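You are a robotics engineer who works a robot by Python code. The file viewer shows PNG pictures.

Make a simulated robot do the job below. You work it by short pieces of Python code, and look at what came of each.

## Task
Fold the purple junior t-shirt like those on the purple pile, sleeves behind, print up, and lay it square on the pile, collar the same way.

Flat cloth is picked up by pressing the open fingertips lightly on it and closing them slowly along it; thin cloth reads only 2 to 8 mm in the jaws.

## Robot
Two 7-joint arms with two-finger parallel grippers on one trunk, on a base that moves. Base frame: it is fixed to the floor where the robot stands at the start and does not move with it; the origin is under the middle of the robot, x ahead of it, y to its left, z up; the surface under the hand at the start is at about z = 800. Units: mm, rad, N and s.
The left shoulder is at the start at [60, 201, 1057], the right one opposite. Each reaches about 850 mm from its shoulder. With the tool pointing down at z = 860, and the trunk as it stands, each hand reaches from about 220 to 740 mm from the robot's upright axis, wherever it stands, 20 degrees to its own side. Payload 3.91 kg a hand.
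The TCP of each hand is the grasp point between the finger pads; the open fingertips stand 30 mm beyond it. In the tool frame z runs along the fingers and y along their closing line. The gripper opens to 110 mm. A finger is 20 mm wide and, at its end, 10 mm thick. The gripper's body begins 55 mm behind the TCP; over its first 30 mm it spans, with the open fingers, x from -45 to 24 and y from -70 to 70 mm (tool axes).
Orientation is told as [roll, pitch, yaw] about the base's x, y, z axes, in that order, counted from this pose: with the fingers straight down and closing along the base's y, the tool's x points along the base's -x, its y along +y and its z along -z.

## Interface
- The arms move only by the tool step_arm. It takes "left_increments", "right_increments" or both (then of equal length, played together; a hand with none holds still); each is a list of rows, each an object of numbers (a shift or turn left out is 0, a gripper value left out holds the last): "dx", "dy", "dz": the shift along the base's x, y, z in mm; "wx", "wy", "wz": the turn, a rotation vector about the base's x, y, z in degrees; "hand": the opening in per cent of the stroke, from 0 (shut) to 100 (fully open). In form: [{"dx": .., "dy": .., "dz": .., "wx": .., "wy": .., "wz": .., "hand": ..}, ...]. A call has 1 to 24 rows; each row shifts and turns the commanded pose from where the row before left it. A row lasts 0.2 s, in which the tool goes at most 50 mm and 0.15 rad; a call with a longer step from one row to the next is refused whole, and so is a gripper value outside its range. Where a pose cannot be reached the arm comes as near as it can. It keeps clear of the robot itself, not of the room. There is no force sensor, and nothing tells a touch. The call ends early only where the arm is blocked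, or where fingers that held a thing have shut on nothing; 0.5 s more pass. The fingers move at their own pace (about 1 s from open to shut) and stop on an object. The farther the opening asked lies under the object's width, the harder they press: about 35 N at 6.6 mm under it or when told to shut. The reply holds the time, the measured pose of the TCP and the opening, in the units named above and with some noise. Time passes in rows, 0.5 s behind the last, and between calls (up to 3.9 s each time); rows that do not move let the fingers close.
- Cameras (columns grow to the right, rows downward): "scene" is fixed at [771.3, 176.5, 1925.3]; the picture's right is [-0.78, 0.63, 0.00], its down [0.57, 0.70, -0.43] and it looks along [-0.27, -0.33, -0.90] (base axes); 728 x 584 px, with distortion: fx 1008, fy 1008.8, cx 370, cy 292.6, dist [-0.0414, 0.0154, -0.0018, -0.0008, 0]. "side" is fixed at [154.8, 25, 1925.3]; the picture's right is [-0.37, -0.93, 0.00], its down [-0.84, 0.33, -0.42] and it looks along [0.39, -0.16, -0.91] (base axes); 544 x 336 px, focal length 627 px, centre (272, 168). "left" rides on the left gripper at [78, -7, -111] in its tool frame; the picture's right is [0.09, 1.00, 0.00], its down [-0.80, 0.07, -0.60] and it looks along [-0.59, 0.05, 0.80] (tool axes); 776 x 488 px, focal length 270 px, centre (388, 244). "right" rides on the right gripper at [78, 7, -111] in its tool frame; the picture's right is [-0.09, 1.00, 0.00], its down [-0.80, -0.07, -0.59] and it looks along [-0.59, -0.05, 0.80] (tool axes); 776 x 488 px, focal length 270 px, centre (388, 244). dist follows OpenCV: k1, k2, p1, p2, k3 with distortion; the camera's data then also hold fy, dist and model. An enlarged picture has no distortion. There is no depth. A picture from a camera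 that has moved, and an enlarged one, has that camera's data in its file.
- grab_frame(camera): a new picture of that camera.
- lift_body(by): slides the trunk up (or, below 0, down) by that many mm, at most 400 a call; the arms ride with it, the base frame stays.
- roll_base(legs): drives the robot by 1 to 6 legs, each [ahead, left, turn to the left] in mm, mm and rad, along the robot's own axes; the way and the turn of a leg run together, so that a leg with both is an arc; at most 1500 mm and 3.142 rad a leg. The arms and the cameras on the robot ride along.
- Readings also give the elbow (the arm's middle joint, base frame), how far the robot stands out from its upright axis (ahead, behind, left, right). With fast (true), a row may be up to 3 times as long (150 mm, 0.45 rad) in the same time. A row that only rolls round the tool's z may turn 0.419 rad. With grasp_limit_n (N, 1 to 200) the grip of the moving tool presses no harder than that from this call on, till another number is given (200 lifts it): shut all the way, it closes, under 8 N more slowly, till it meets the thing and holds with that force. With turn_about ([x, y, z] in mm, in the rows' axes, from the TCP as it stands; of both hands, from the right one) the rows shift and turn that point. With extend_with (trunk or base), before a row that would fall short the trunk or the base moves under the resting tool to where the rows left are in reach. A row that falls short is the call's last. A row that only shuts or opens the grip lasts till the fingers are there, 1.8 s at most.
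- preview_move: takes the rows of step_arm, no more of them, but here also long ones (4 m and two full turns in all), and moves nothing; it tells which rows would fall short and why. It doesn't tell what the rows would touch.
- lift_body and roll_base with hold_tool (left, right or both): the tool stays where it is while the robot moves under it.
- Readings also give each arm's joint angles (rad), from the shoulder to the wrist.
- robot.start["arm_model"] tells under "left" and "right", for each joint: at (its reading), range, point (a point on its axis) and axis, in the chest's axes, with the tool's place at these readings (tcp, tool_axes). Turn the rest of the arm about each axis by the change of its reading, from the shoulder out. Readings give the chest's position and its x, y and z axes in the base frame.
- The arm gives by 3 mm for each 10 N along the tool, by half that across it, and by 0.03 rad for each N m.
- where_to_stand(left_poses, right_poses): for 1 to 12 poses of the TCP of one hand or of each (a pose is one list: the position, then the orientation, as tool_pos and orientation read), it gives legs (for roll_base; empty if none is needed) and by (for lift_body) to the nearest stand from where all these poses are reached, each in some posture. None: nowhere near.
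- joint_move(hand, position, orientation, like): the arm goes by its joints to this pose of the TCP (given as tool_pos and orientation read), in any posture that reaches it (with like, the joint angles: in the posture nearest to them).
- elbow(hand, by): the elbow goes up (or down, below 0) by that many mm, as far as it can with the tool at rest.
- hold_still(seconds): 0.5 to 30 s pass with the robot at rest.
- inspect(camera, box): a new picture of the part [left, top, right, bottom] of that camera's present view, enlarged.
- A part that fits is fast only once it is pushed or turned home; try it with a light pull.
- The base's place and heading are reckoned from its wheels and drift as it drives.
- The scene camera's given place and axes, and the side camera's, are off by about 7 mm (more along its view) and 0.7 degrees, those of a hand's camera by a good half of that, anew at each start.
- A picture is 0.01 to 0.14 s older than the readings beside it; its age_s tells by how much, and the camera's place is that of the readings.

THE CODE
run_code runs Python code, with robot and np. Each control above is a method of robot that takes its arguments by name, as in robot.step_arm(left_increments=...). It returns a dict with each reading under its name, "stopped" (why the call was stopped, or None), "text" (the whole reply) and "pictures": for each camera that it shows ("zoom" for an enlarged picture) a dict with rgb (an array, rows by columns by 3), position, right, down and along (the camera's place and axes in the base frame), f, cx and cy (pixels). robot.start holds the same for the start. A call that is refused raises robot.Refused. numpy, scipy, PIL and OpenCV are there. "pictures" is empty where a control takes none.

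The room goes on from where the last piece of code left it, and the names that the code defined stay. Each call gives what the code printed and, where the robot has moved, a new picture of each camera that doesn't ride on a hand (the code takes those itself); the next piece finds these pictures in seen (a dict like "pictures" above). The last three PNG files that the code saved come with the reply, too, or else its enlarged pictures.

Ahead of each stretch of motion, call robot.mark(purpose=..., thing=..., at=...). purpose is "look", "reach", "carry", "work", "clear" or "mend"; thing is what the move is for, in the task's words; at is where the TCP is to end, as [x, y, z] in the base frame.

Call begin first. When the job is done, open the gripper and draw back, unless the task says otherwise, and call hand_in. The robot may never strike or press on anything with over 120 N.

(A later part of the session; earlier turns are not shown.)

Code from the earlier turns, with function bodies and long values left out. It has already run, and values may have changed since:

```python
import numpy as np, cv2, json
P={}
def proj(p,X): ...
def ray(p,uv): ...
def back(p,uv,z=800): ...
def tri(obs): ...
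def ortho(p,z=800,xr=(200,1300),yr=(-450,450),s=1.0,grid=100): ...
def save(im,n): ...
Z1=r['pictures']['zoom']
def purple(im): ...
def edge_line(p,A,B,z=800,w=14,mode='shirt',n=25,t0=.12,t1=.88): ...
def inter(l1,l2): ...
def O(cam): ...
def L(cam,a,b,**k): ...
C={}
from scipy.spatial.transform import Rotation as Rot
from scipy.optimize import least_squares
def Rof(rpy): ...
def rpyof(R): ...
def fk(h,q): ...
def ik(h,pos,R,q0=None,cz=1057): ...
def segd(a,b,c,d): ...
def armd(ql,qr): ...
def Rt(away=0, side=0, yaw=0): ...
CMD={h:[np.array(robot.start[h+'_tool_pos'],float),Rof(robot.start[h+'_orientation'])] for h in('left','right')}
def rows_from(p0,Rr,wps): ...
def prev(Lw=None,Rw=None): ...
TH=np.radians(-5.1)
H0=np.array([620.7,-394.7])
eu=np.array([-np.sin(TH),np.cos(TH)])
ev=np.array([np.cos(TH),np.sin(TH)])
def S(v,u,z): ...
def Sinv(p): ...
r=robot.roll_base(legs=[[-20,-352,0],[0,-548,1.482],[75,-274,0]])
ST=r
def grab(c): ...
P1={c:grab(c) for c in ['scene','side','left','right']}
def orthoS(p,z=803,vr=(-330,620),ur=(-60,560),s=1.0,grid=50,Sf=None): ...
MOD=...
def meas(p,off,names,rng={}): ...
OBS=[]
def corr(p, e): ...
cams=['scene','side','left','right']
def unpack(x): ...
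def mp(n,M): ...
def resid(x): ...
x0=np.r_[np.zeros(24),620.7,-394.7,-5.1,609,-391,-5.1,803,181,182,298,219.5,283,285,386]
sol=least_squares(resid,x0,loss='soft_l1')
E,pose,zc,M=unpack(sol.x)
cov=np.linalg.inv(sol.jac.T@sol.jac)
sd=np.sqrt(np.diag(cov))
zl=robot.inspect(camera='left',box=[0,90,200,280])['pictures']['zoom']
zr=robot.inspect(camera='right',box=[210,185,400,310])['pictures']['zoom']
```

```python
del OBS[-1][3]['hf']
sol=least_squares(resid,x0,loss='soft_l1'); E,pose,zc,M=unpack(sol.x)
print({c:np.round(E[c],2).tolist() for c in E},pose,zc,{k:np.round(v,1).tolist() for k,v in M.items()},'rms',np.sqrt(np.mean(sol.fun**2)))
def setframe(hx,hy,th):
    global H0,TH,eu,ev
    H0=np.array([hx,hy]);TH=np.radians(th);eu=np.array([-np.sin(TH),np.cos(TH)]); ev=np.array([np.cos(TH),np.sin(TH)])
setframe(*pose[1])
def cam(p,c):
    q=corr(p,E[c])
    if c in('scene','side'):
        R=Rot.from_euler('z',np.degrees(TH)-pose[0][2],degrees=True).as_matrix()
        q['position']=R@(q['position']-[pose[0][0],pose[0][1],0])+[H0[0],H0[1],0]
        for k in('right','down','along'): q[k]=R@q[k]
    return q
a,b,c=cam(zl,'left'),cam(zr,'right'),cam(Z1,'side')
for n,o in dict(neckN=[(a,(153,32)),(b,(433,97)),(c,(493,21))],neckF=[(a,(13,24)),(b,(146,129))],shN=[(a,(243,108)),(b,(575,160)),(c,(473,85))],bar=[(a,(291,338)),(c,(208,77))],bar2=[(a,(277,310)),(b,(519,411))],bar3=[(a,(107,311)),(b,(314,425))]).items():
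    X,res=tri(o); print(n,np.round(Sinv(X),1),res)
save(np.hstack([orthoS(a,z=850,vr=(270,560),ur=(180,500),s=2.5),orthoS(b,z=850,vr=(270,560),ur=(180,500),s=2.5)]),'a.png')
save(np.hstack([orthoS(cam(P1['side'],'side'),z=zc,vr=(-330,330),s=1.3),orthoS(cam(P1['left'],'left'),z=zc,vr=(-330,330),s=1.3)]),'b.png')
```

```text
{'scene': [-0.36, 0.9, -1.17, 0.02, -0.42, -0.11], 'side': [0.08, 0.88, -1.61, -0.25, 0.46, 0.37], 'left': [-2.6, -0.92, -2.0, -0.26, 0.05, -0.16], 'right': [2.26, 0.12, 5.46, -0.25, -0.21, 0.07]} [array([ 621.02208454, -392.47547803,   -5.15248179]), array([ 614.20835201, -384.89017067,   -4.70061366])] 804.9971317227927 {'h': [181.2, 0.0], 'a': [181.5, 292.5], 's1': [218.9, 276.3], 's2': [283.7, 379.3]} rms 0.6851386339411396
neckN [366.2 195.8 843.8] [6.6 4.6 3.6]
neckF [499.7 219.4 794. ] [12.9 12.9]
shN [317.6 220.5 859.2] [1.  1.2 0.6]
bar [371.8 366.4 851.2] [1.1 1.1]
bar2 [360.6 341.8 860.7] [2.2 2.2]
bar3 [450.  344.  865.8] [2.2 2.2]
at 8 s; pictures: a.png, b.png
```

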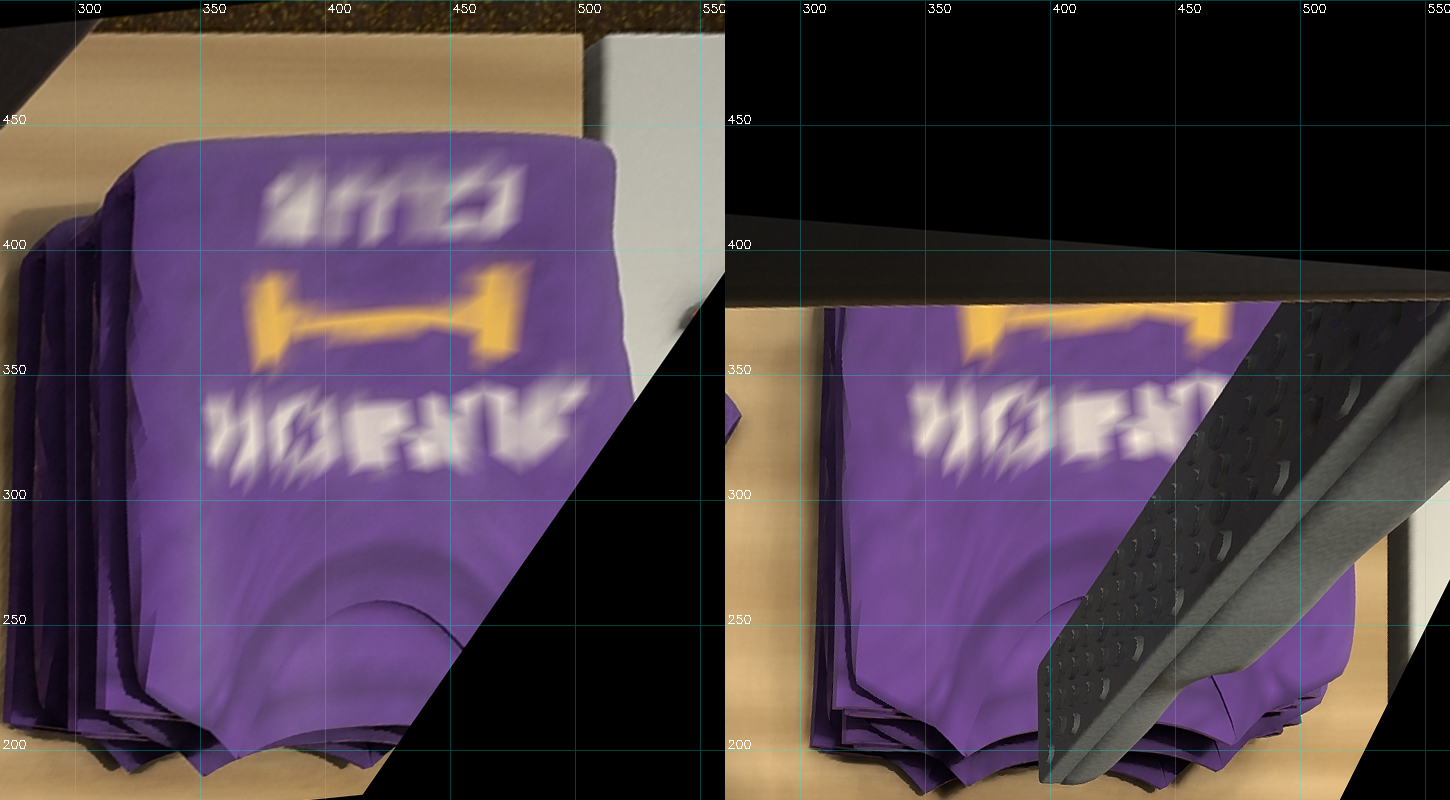

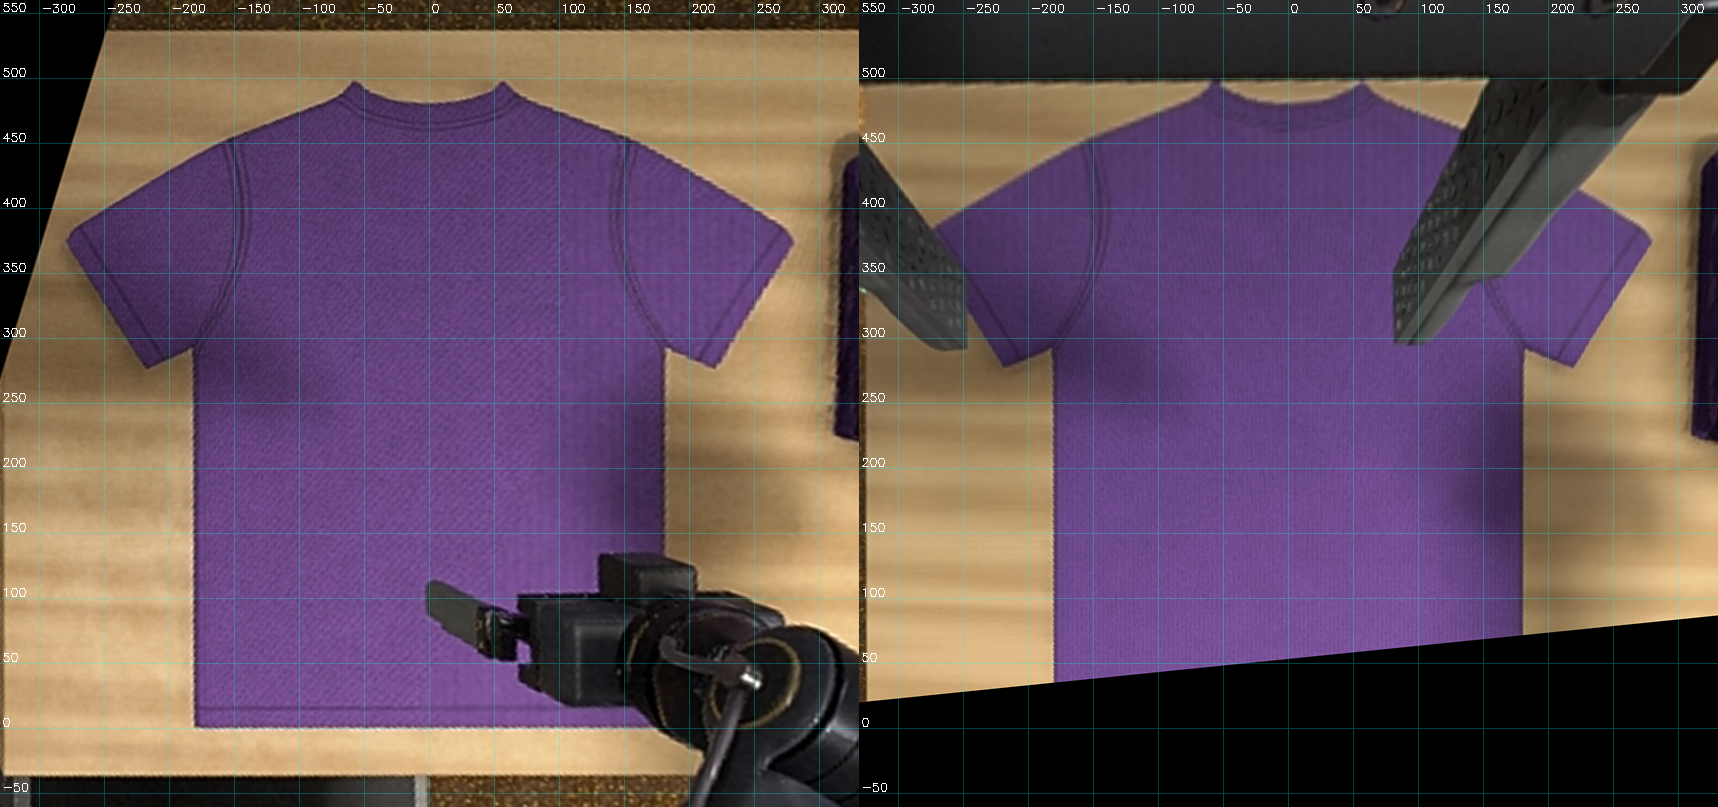

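```python
from scipy.interpolate import PchipInterpolator, CubicSpline
from scipy.spatial.transform import Slerp
def RS(away=0,side=0,yaw=0): return Rot.from_euler('z',np.pi/2+TH).as_matrix()@Rt(away,side,yaw)
def TIP(v,u,z,away=0,side=0,yaw=0):
    R=RS(away,side,yaw); return S(v,u,z)-30*R[:,2],R
HAND={'left':110,'right':110}
def sync(r,hs=('left','right')):
    for h in hs: CMD[h]=[np.array(r[h+'_tool_pos'],float),Rof(r[h+'_orientation'])]
def tipS(r,h):
    R=Rof(r[h+'_orientation']); return Sinv(np.array(r[h+'_tool_pos'])+30*R[:,2])
def curS(h): return Sinv(CMD[h][0]+30*CMD[h][1][:,2])
def path(h,keys,n,ease=True):
    # keys: list of (t in 0..1, pos, R, opening or None); flowing path from the commanded pose
    ts=[0]+[k[0] for k in keys]; ps=[CMD[h][0]]+[k[1] for k in keys]; Rs=[CMD[h][1]]+[k[2] for k in keys]
    os_=[HAND[h]]
    for k in keys: os_.append(os_[-1] if len(k)<4 or k[3] is None else k[3])
    f=PchipInterpolator(ts,np.array(ps)); sl=Slerp(ts,Rot.from_matrix(np.array(Rs)))
    s=np.arange(1,n+1)/n
    if ease: s=0.5*s+0.5*(0.5-0.5*np.cos(np.pi*s))
    s=np.clip(s,0,1); out=[]; last=HAND[h]
    for t in s:
        o=float(np.interp(t,ts,os_)); 
        if abs(o-last)>=3.2 or (o==os_[-1] and o!=last): last=o; oo=o
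        else: oo=None
        out.append((f(t),sl(t).as_matrix(),oo))
    return out
def go(Lw=None,Rw=None,check=True,**kw):
    global ST
    k={}
    if Lw: k['left_increments']=rows_from(*CMD['left'],Lw)
    if Rw: k['right_increments']=rows_from(*CMD['right'],Rw)
    if check:
        t=robot.preview_move(**k)['text']
        if 'every row is in reach' not in t: print('PREVIEW',t); raise RuntimeError('preview')
    r=robot.step_arm(**k,**kw); ST=r
    for h,w in(('left',Lw),('right',Rw)):
        if w:
            CMD[h]=[np.array(w[-1][0],float),w[-1][1]]
            for x in w:
                if len(x)>2 and x[2] is not None: HAND[h]=x[2]
    extra={k:v for k,v in r.items() if k not in robot.start}
    print('t',r['clock'],'stopped',r['stopped'],extra,*['| %s tip %s cmd %s open %.1f'%(h[0],np.round(tipS(r,h),1),np.round(curS(h),1),r[h+'_opening']) for h in('left','right')])
    return r
sync(ST); print(Sinv([603.2,-657,0]),curS('left'),curS('right'))
Lw=path('left',[(.55,*TIP(-205,325,945),50),(1,*TIP(-246,364,825),38)],14)
Rw=path('right',[(.6,*TIP(-60,40,925),45),(1,*TIP(-162,24,825),30)],14)
robot.mark(purpose='reach',thing='left sleeve and left hem corner of the t-shirt',at=Lw[-1][0].tolist())
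r=go(Lw,Rw); print(r['text'])
def hands(name='h.png'):
    global PH
    PH={c:grab(c) for c in('left','right')}
    save(np.hstack([PH['left']['rgb'],PH['right']['rgb']]),name)
hands()
save(np.hstack([orthoS(cam(PH['left'],'left'),z=805,vr=(-330,-150),ur=(260,440),s=4,grid=20),orthoS(cam(PH['right'],'right'),z=805,vr=(-250,-70),ur=(-80,100),s=4,grid=20)]),'a.png')
```

```text
[  11.32785268 -272.09671586    0.        ] [ -60.62868146  169.03470525 1083.40012   ] [ 260.445866     97.10456573 1038.80012   ]
t 12.3 stopped None {"left joints allow a turn about the tool's z of": [3.316, -2.618], "right joints allow a turn about the tool's z of": [2.618, -4.887]} | l tip [-246.6  362.5  825.5] cmd [-246.  364.  825.] open 38.0 | r tip [-162.7   23.4  825.8] cmd [-162.   24.  825.] open 29.0
clock: 12.3
left_tool_pos: [398.1, -3.5, 855.5]
left_orientation: [-0.002, -0.002, 1.491]
left_opening: 38.0
left_joint angles: [0.016, 1.073, -0.129, 0.97, -0.267, 1.084, 0.037]
left_elbow: [366.0, -281.0, 1207.0]
right_tool_pos: [453.8, -348.2, 855.8]
right_orientation: [-0.005, 0.002, 1.485]
right_opening: 29.0
right_joint angles: [-0.906, 1.068, 0.101, 1.665, -0.426, 0.756, 1.344]
right_elbow: [656.0, -416.0, 1290.0]
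left joints allow a turn about the tool's z of: [3.316, -2.618]
right joints allow a turn about the tool's z of: [2.618, -4.887]
trunk travel left (down, up): [-501.0, 89.0]
robot x, y, heading: [603.0, -657.0, 1.503]
stands out: [680.0, 290.0, 320.0, 300.0]
chest position: [599.9, -653.3, 1056.8]
chest axes: [[0.0716, 0.9974, -0.0022], [-0.9974, 0.0716, -0.001], [-0.0009, 0.0023, 1.0]]
at 12 s; pictures: scene, side, h.png, a.png
```

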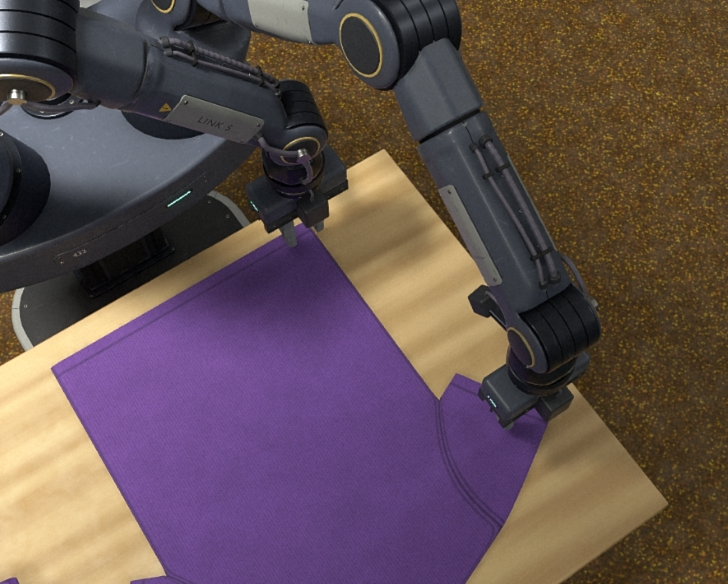

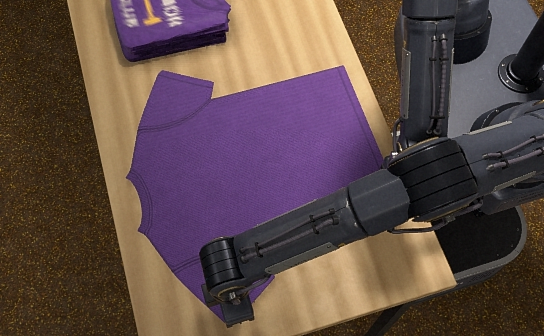

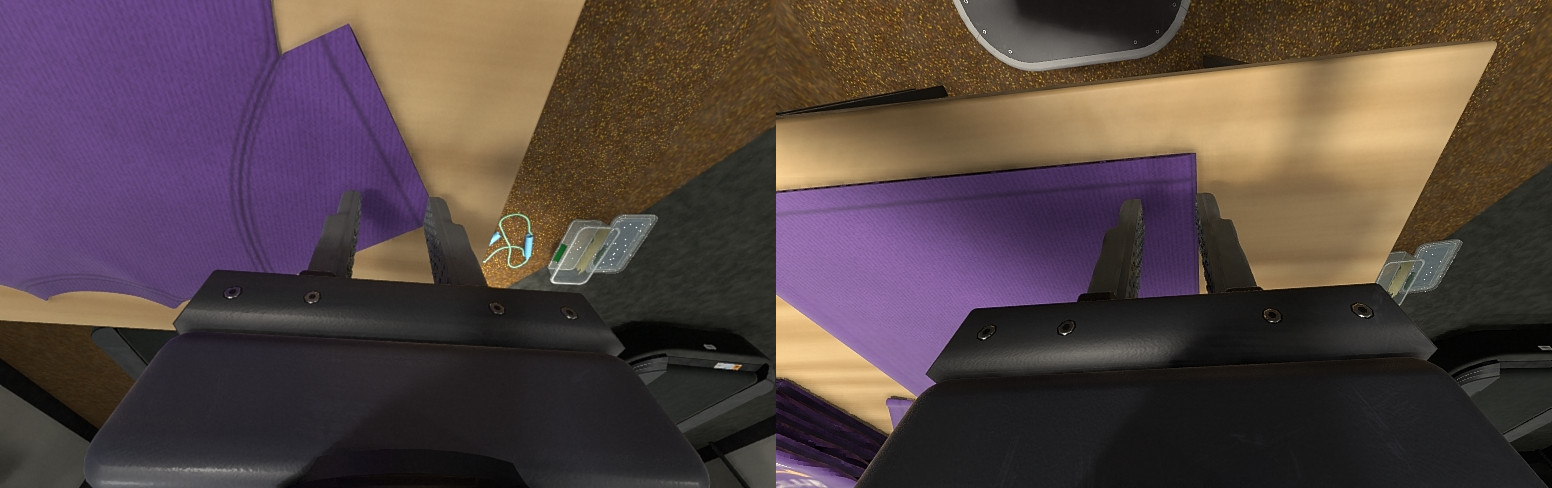

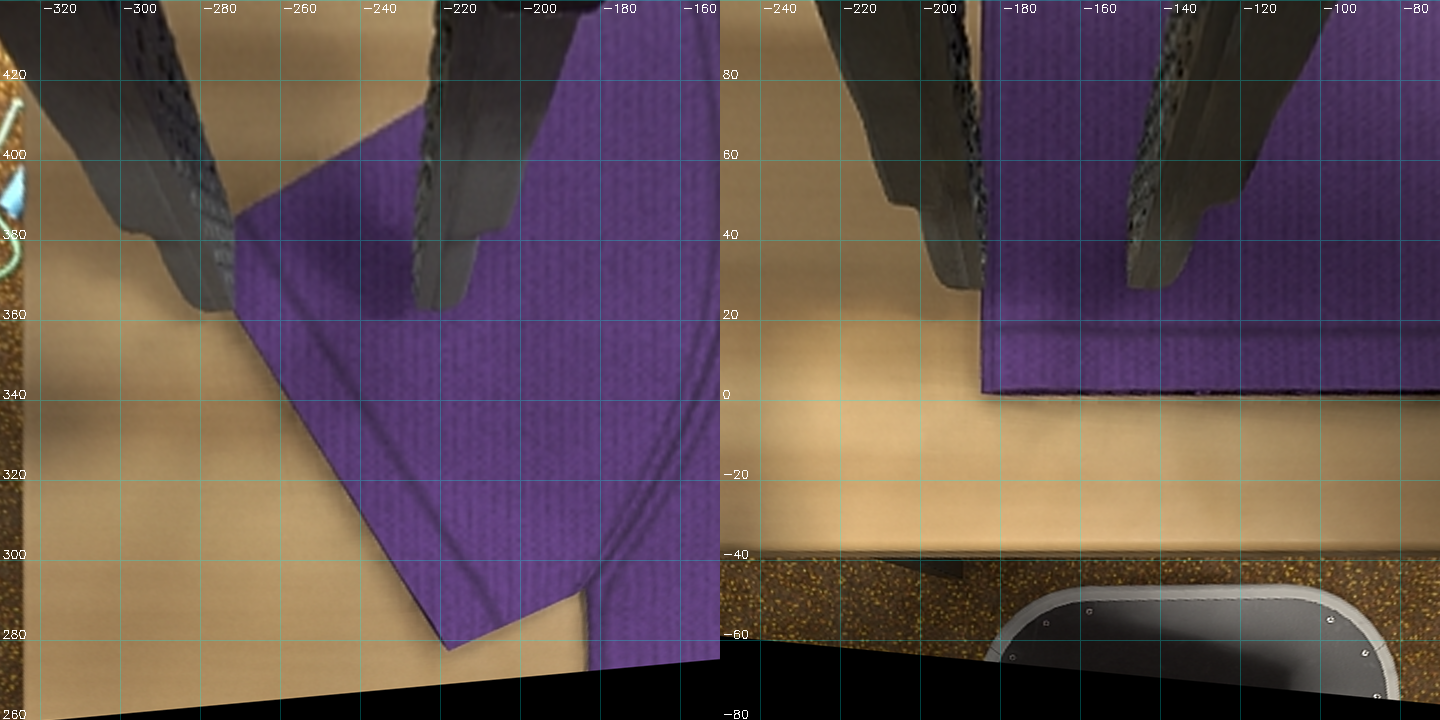

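```python
Lw=path('left',[(1,*TIP(-245,365,801.5))],5); Rw=path('right',[(1,*TIP(-161,22,801.5))],5)
r=go(Lw,Rw,check=False)
for i in range(3):
    g=robot.grab_frame(camera='left')
    if 'left_tool_pos' in g: print(np.round(tipS(g,'left'),1),np.round(tipS(g,'right'),1))
def zoomhands(name='z.png',box=[290,130,490,290]):
    a=robot.inspect(camera='left',box=box)['pictures']['zoom']; b=robot.inspect(camera='right',box=box)['pictures']['zoom']
    save(np.hstack([a['rgb'],b['rgb']]),name); return a,b
zoomhands();
```

```text
t 13.6 stopped None {"left joints allow a turn about the tool's z of": [3.316, -2.967], "right joints allow a turn about the tool's z of": [2.618, -4.887]} | l tip [-245.7  364.   803.1] cmd [-245.   365.   801.5] open 38.0 | r tip [-161.4   21.1  802.5] cmd [-161.    22.   801.5] open 28.8
at 14 s; pictures: scene, side, z.png
```

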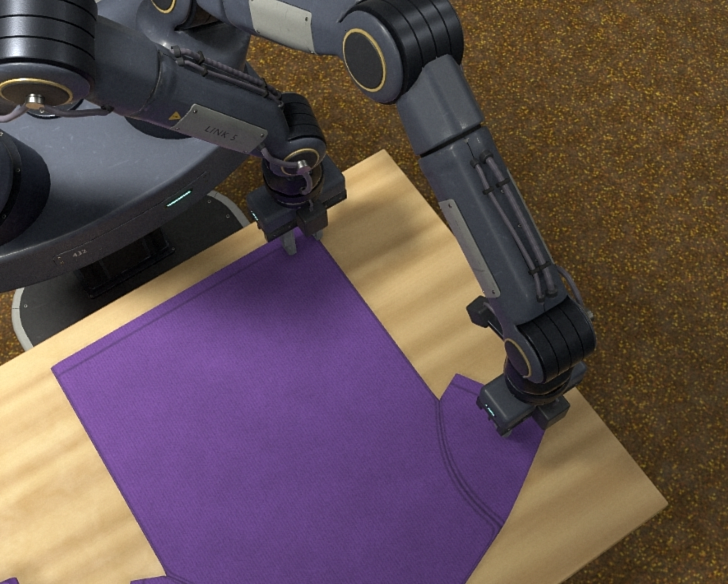

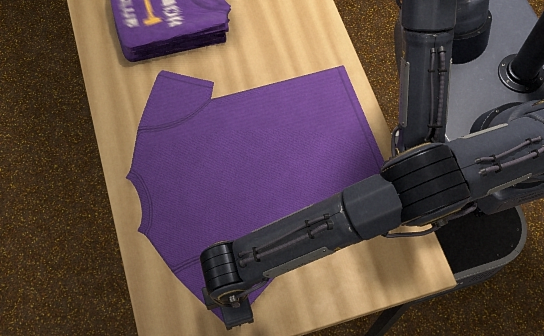

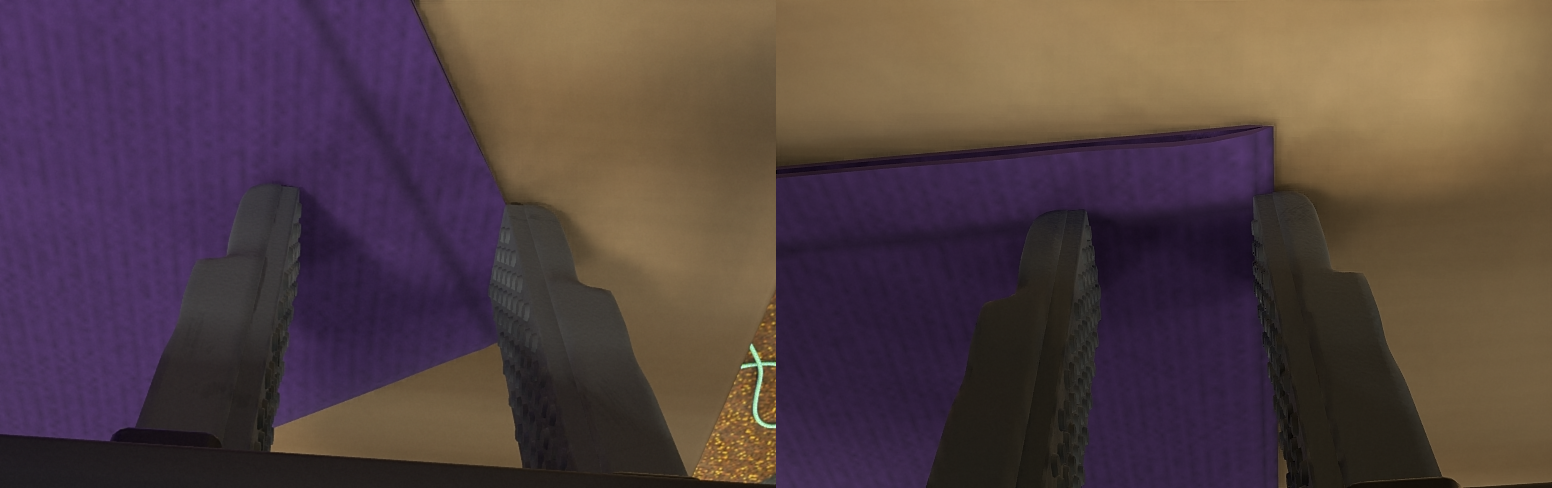

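```python
robot.mark(purpose='work',thing='pinch the left sleeve and left hem corner',at=TIP(-229,365,799.5)[0].tolist())
def pinch(h,v,u,z,ops,dv,du=0,**o):
    # ops: openings row by row; the hand follows one row later so that one finger stays put
    w0=HAND[h]; out=[(*TIP(v,u,z,**o),None)]; prev_=w0; tend=6
    for op in ops:
        f=(w0-max(prev_,tend))/(w0-tend)
        out.append((*TIP(v+dv*f,u+du*f,z,**o),op)); prev_=op if op is not None else prev_
    return out
Lw=pinch('left',-245,365,799.5,[34,30,26,22,18,14,0,None,None,None],16)
Rw=pinch('right',-161,22,799.5,[None,None,25,21,17,13,0,None,None,None],11)
r=go(Lw,Rw,check=False,grasp_limit_n=20)
zoomhands();
```

```text
t 16.9 stopped None {"left joints allow a turn about the tool's z of": [3.316, -3.142], "right joints allow a turn about the tool's z of": [2.618, -4.887]} | l tip [-230.4  364.5  802.7] cmd [-229.   365.   799.5] open 4.0 | r tip [-150.6   20.8  802.3] cmd [-150.    22.   799.5] open 2.0
at 17 s; pictures: scene, side, z.png
```

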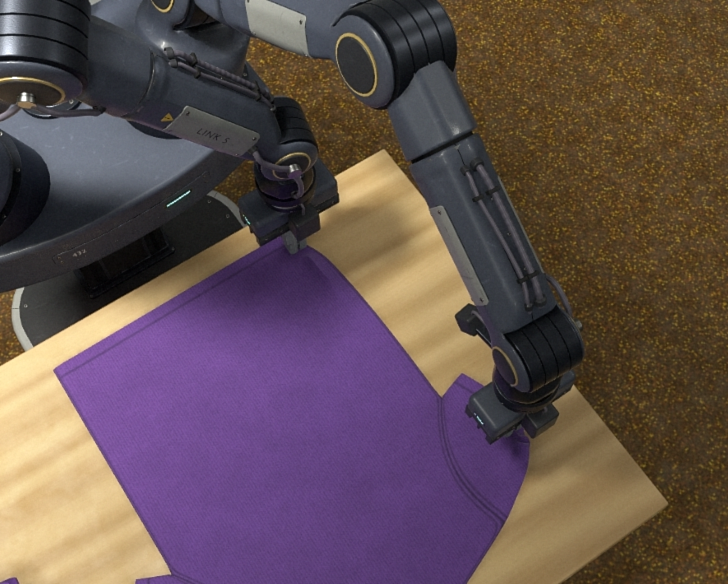

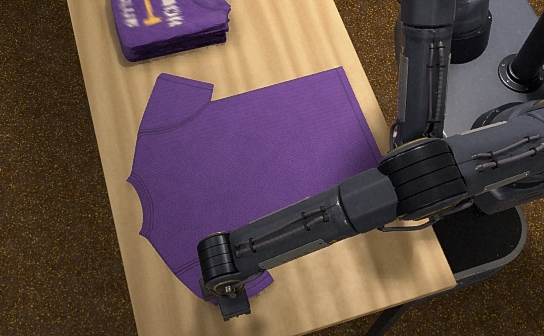

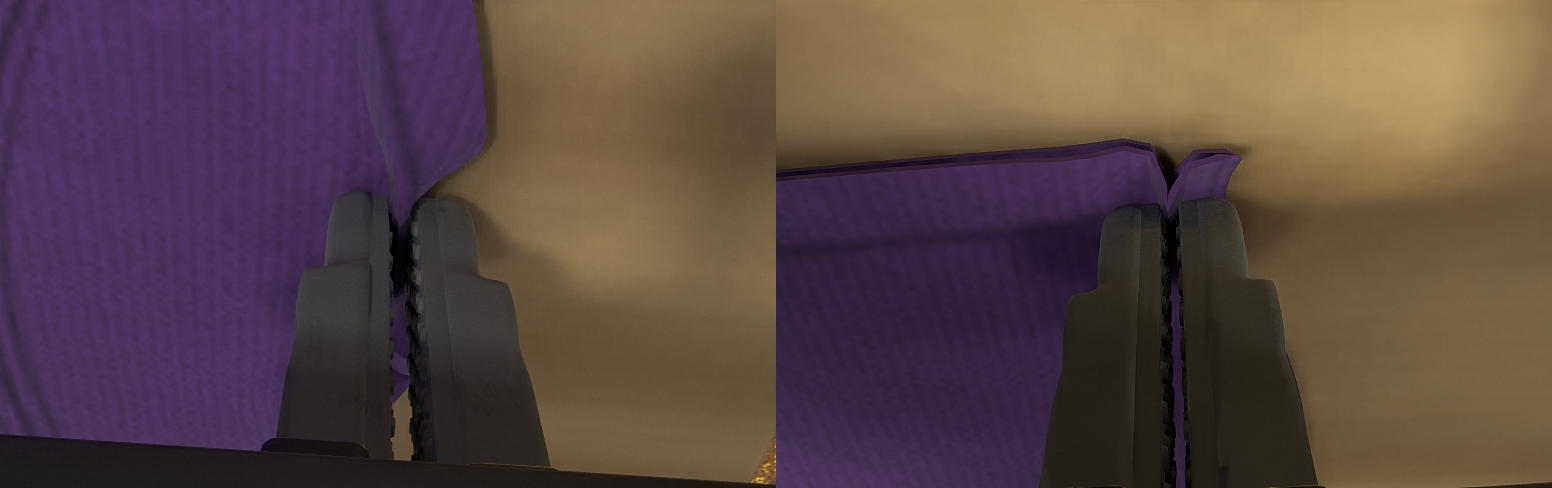

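```python
sd_=cam(seen['side'],'side'); sc_=cam(seen['scene'],'scene')
def vedge(p,v,u0,u1,z=805,w=14):
    l=edge_line(p,S(v,u0,0)[:2],S(v,u1,0)[:2],z=z,w=w,t0=0,t1=1)
    a=Sinv(np.r_[l[0],0]); d=np.array([l[1]@ev,l[1]@eu]); return [round(a[0]+(u-a[1])*d[0]/d[1],1) for u in(u0,u1)]
print('right edge before',vedge(cam(P1['scene'],'scene'),181,20,270),'now',vedge(sc_,179,20,270),vedge(sd_,179,20,270))
def arc(v0,v1,u0,u1,z0,z1,hgt,n,o0=(0,0,0),o1=(0,0,0)):
    out=[]
    for i in range(1,n+1):
        s=i/n; s=0.4*s+0.6*(0.5-0.5*np.cos(np.pi*s)); th=np.pi*s
        f=0.65*(0.5-0.5*np.cos(th))+0.35*s
        o=np.array(o0)+(np.array(o1)-np.array(o0))*s
        out.append((*TIP(v0+(v1-v0)*f,u0+(u1-u0)*f,z0+(z1-z0)*s+hgt*np.sin(th),*o),None))
    return out
Lw=arc(-229,20,365,365,802,820,92,18,o1=(8,15,0)); Rw=arc(-150,-61,22,22,802,819,28,18,o1=(0,30,0))
robot.mark(purpose='work',thing='fold the left side and sleeve over the back',at=Lw[-1][0].tolist())
r=go(Lw,Rw)
hands(); zoomhands();
def views(name='v.png',z=808,vr=(-260,330),ur=(-60,540),s=1.4):
    a=cam(grab('side'),'side'); b=cam(grab('scene'),'scene')
    save(np.hstack([orthoS(a,z=z,vr=vr,ur=ur,s=s),orthoS(b,z=z,vr=vr,ur=ur,s=s)]),name); return a,b
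views();
```

```text
right edge before [np.float64(181.1), np.float64(181.8)] now [np.float64(179.4), np.float64(176.5)] [np.float64(179.2), np.float64(175.8)]
t 21.8 stopped None {"left joints allow a turn about the tool's z of": [3.665, -2.618], "right joints allow a turn about the tool's z of": [4.014, -5.061]} | l tip [ 19.3 364.  820.4] cmd [ 20. 365. 820.] open 3.8 | r tip [-60.9  20.3 819.4] cmd [-61.  22. 819.] open 1.6
at 23 s; pictures: scene, side, h.png, z.png, v.png
```

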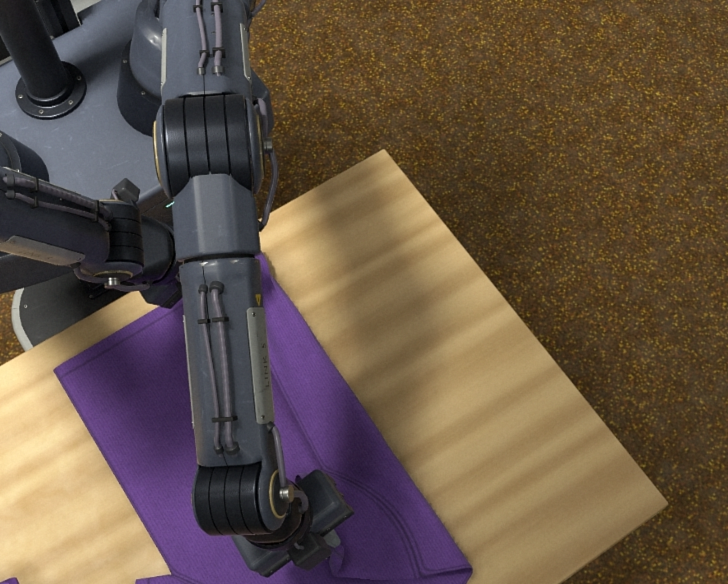

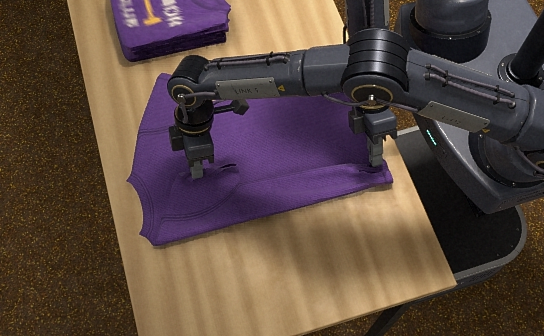

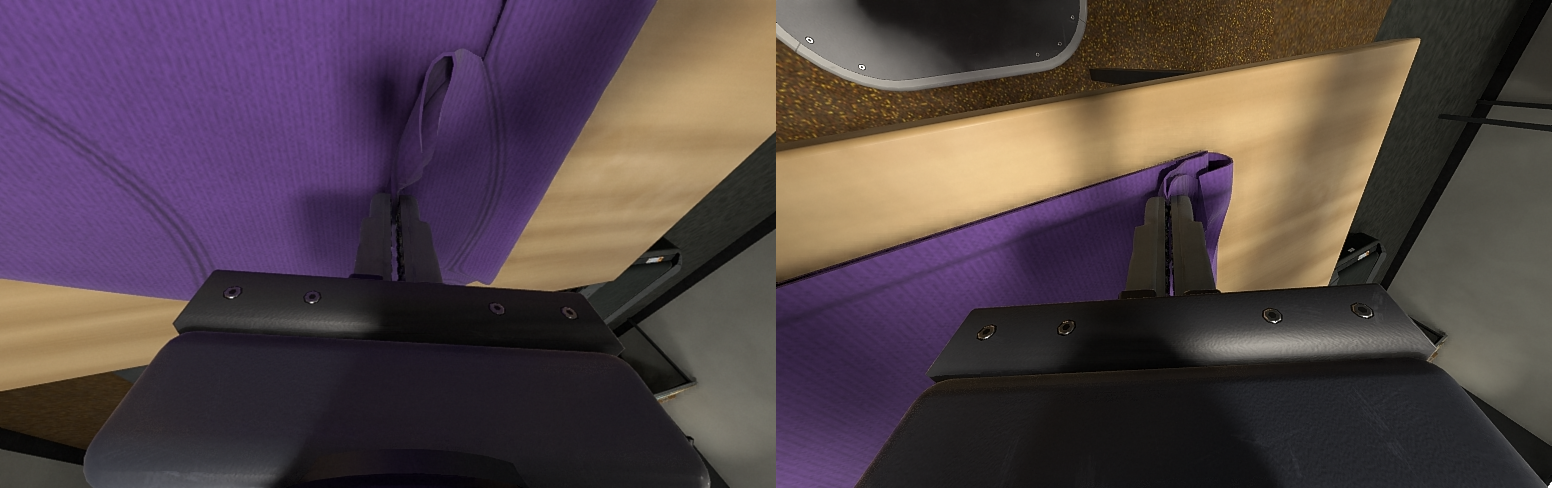

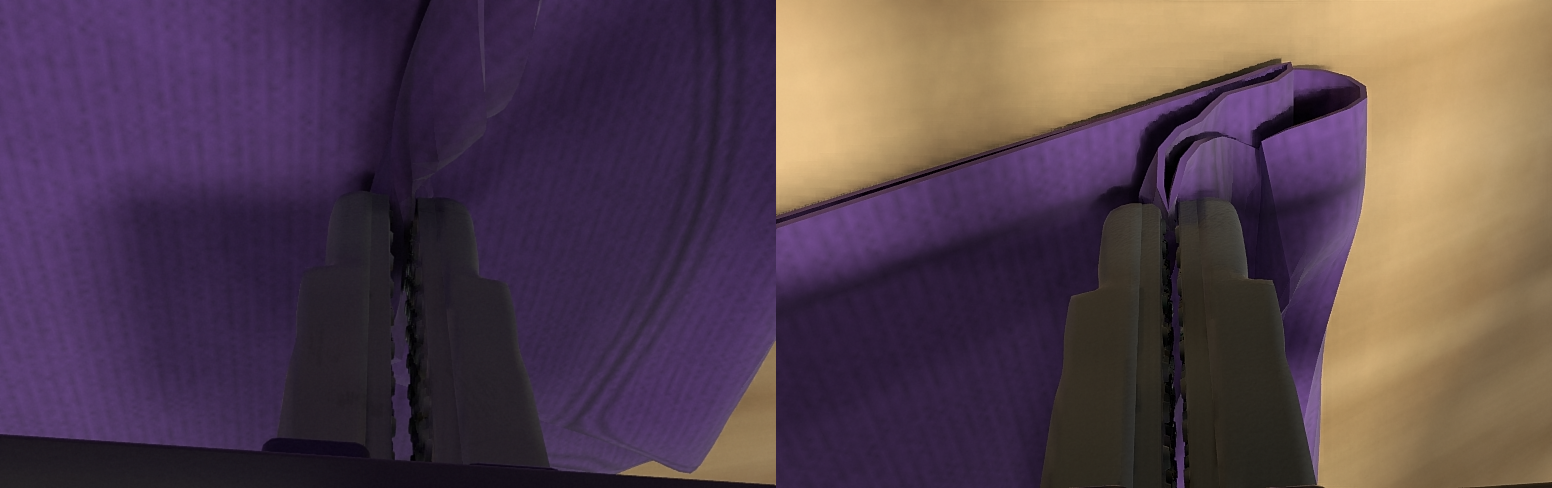

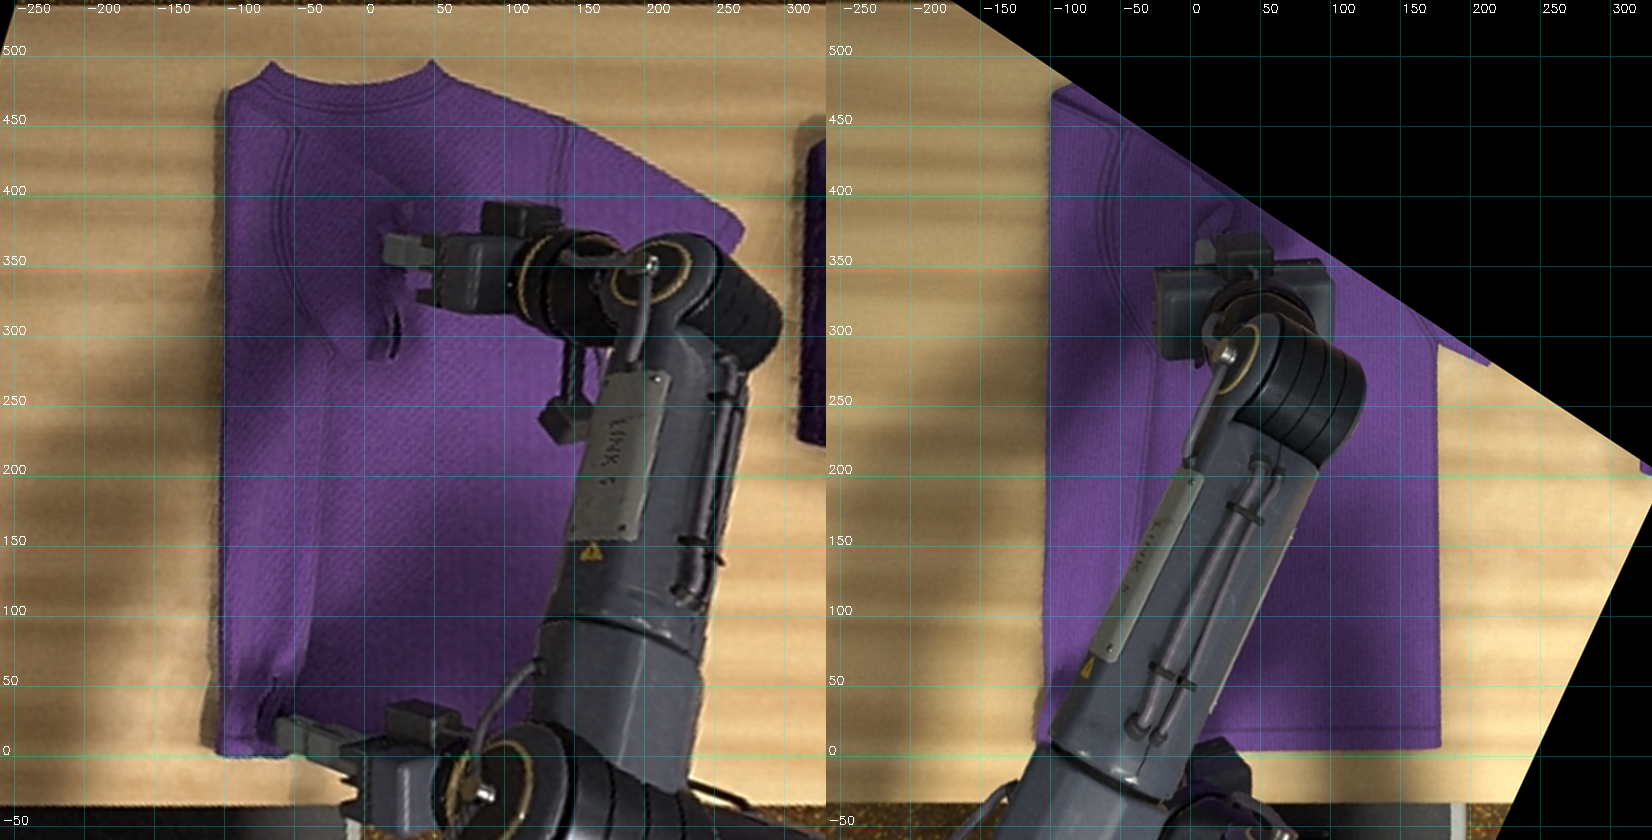

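```python
robot.mark(purpose='clear',thing='left side of the t-shirt',at=TIP(95,345,885,8,15)[0].tolist())
Lw=[(*TIP(17,365,818,8,15),None),(*TIP(14,365,816,8,15),None),(*TIP(14,365,816,8,15),14),(*TIP(14,365,817,8,15),26),(*TIP(17,365,819,8,15),36),(*TIP(24,365,821,8,15),None),(*TIP(36,365,824,8,15),None),(*TIP(52,364,830,8,15),None),(*TIP(70,360,845,8,14),None),(*TIP(85,354,866,7,12),None),(*TIP(95,345,885,6,10),None)]
Rw=[(*TIP(-57,22,818,0,30),None),(*TIP(-53,22,817,0,30),None),(*TIP(-53,22,817,0,30),14),(*TIP(-53,22,819,0,30),24),(*TIP(-50,22,821,0,30),32),(*TIP(-43,22,823,0,30),None),(*TIP(-30,22,826,0,30),None),(*TIP(-10,22,832,0,28),None),(*TIP(20,24,848,0,24),None),(*TIP(52,28,868,0,19),None),(*TIP(80,34,885,0,14),None)]
r=go(Lw,Rw)
hands(); views();
```

```text
t 26.6 stopped None {"left joints allow a turn about the tool's z of": [3.665, -2.443], "right joints allow a turn about the tool's z of": [3.84, -4.538]} | l tip [ 95.  344.2 885.7] cmd [ 95. 345. 885.] open 35.6 | r tip [ 79.6  32.9 885.8] cmd [ 80.  34. 885.] open 31.6
at 27 s; pictures: scene, side, h.png, v.png
```

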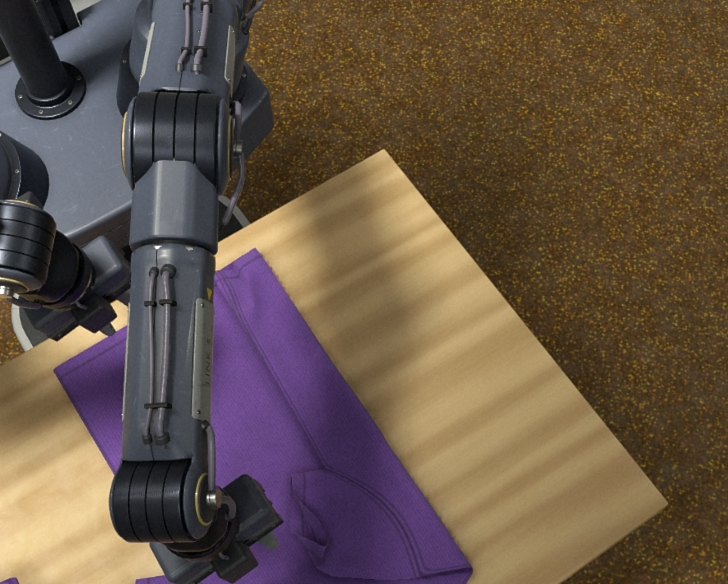

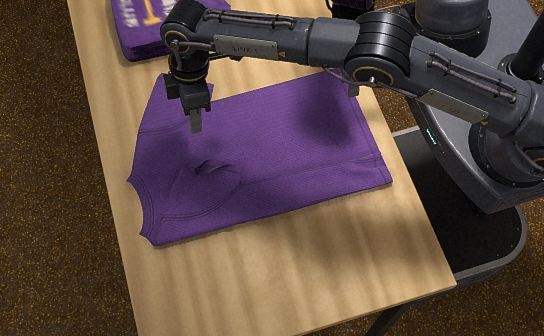

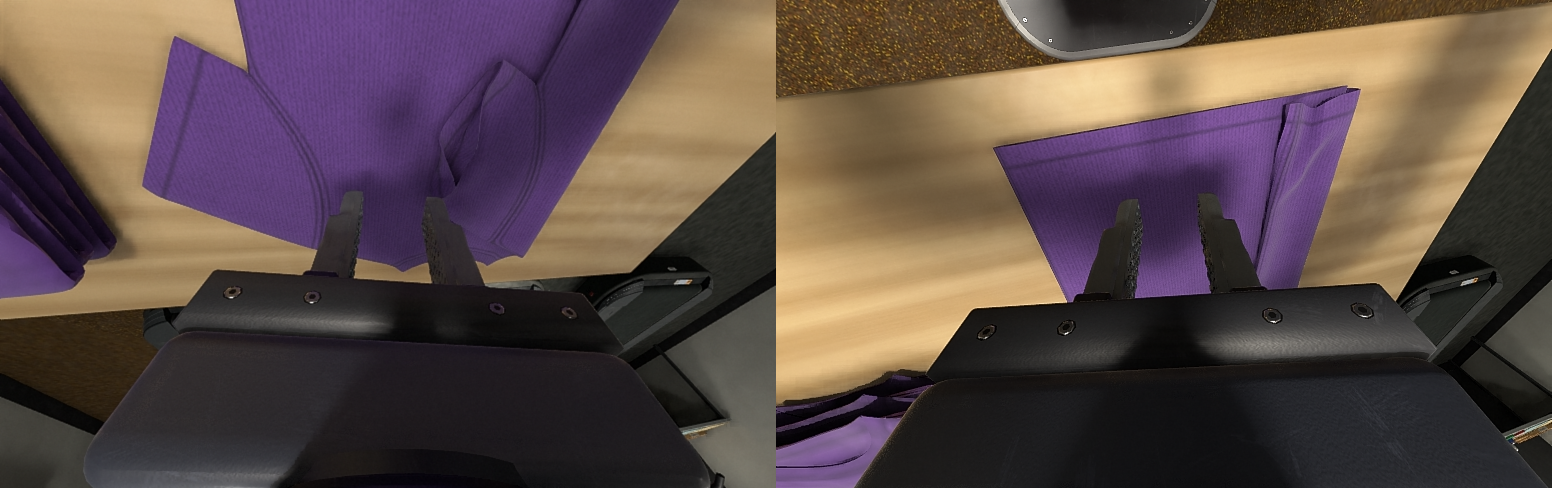

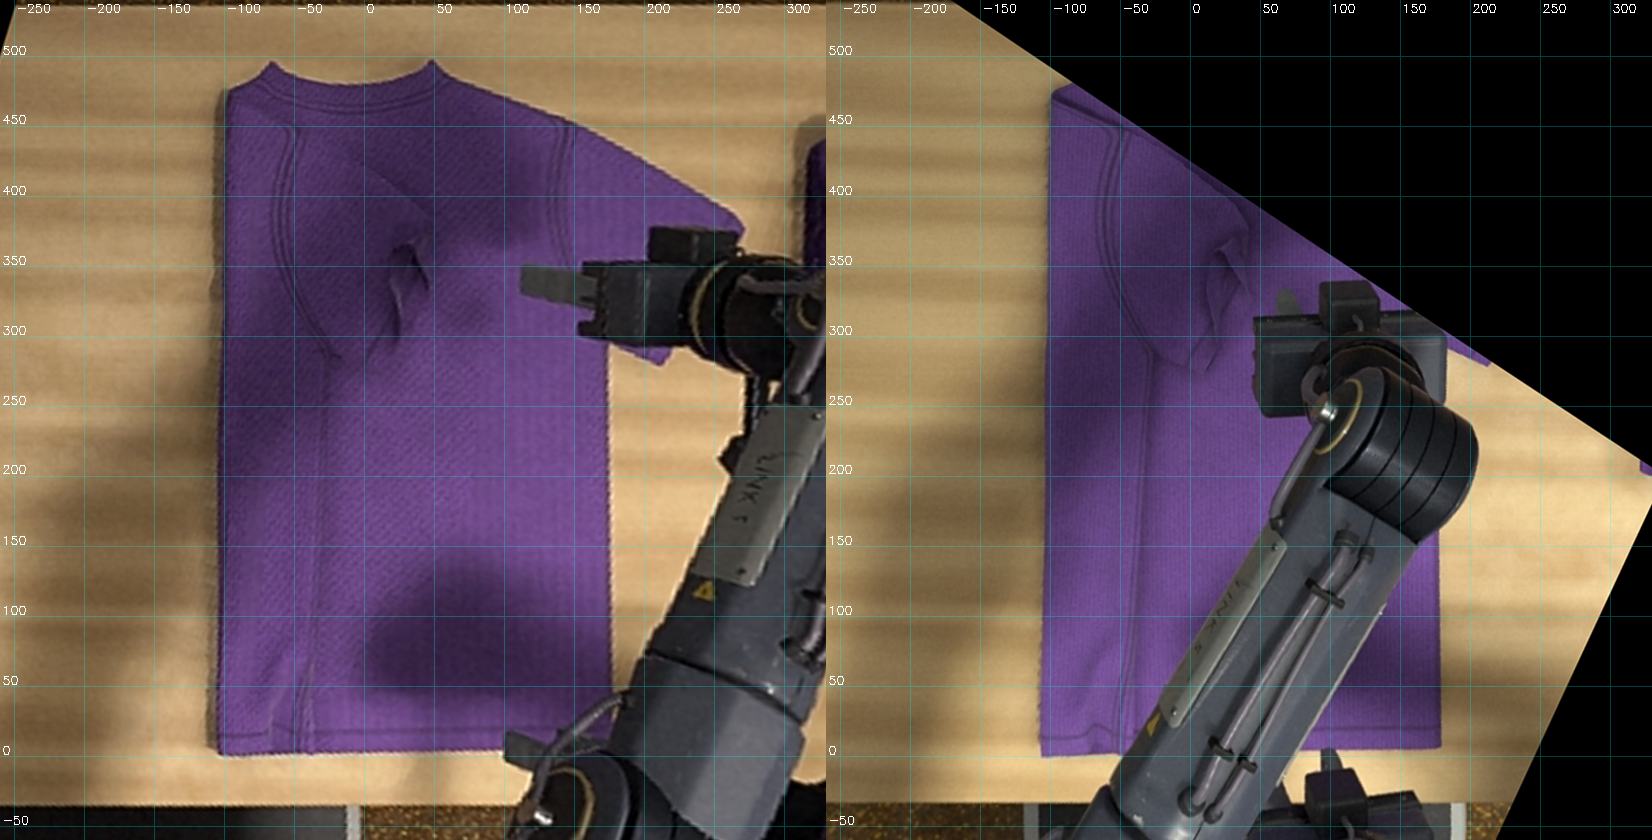

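```python
a=robot.inspect(camera='left',box=[400,40,580,220])['pictures']['zoom']; b=robot.inspect(camera='right',box=[470,70,610,190])['pictures']['zoom']
save(np.hstack([a['rgb'],b['rgb']]),'a.png')
c=robot.inspect(camera='scene',box=[250,440,400,584])['pictures']['zoom']; save(c['rgb'],'b.png')
d=robot.inspect(camera='side',box=[160,140,260,210])['pictures']['zoom']; save(d['rgb'],'c.png')
```

```text
at 27 s; pictures: a.png, b.png, c.png
```

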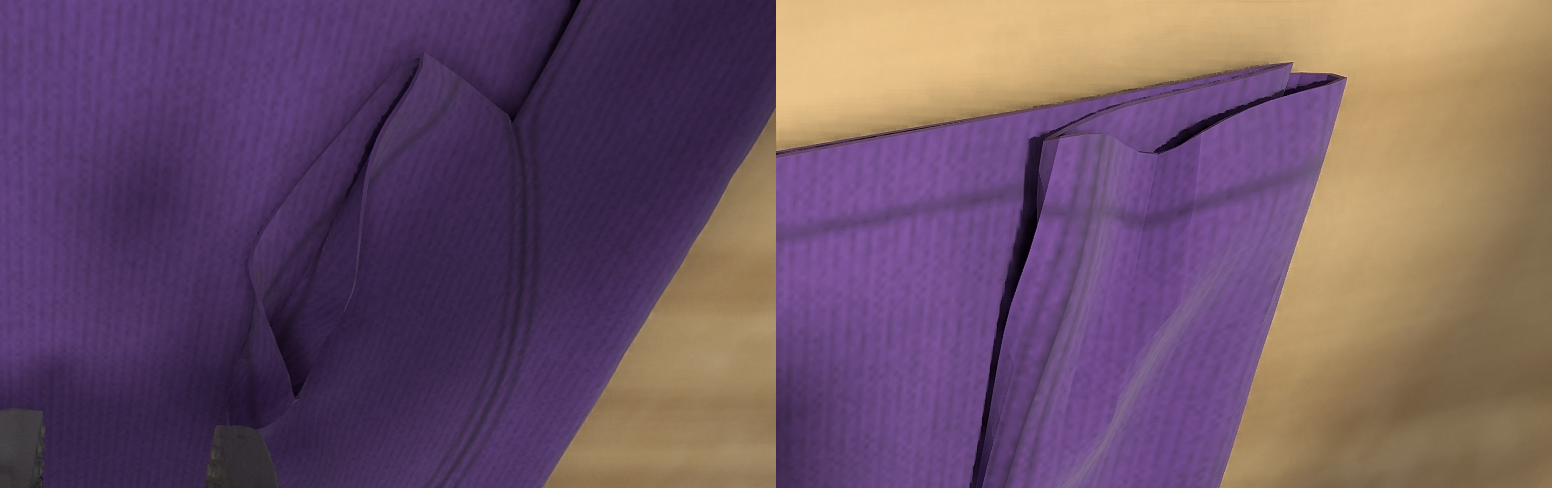

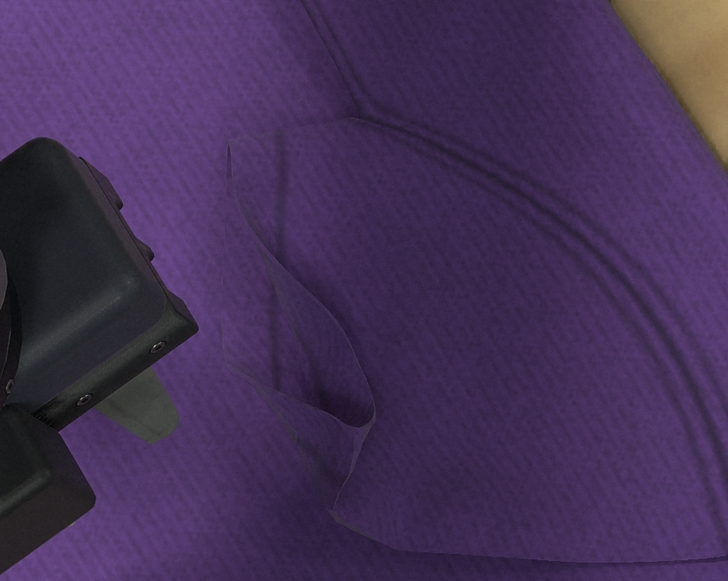

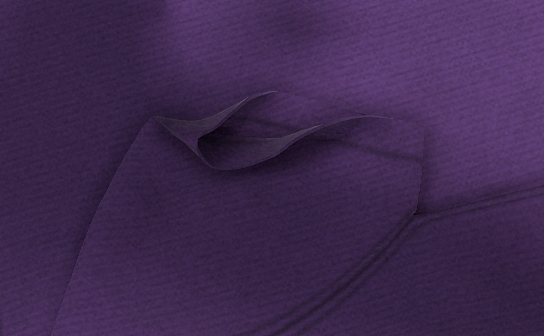

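```python
A,Cc,D=cam(a,'left'),cam(c,'scene'),cam(d,'side')
for n,o in dict(tip=[(A,(297,397)),(Cc,(362,427)),(D,(199,138))],armpit=[(A,(512,119)),(Cc,(354,117)),(D,(415,213))],cuffcorner=[(A,(423,54)),(Cc,(229,143)),(D,(420,122))],foldcorner=[(Cc,(333,512)),(D,(154,117))]).items():
    X,res=tri(o); print(n,np.round(Sinv(X),1),res)
sc_=cam(grab('scene'),'scene'); sd_=cam(grab('side'),'side'); hl=cam(PH['left'],'left'); hr=cam(PH['right'],'right')
print('left edge',vedge(sc_,-103,20,440,z=806),vedge(sd_,-103,20,440,z=806))
print('right edge',vedge(hr,179,10,150),vedge(hl,176,240,285))
save(np.hstack([orthoS(hl,z=805,vr=(100,320),ur=(240,460),s=3.5,grid=20),orthoS(hr,z=805,vr=(-130,200),ur=(-60,160),s=3.5,grid=20)]),'a.png')
```

```text
tip [ 24.2 364.9 826.1] [1.2 1.7 1.5]
armpit [-23.7 288.1 807.7] [1.  0.6 0.5]
cuffcorner [ 11.3 275.5 812.9] [0.6 1.1 0.6]
foldcorner [ 41.2 379.  821.8] [0.5 0.5]
left edge [np.float64(-107.3), np.float64(-102.9)] [np.float64(-107.7), np.float64(-105.9)]
right edge [np.float64(179.1), np.float64(177.2)] [np.float64(178.0), np.float64(177.8)]
at 27 s; pictures: a.png
```

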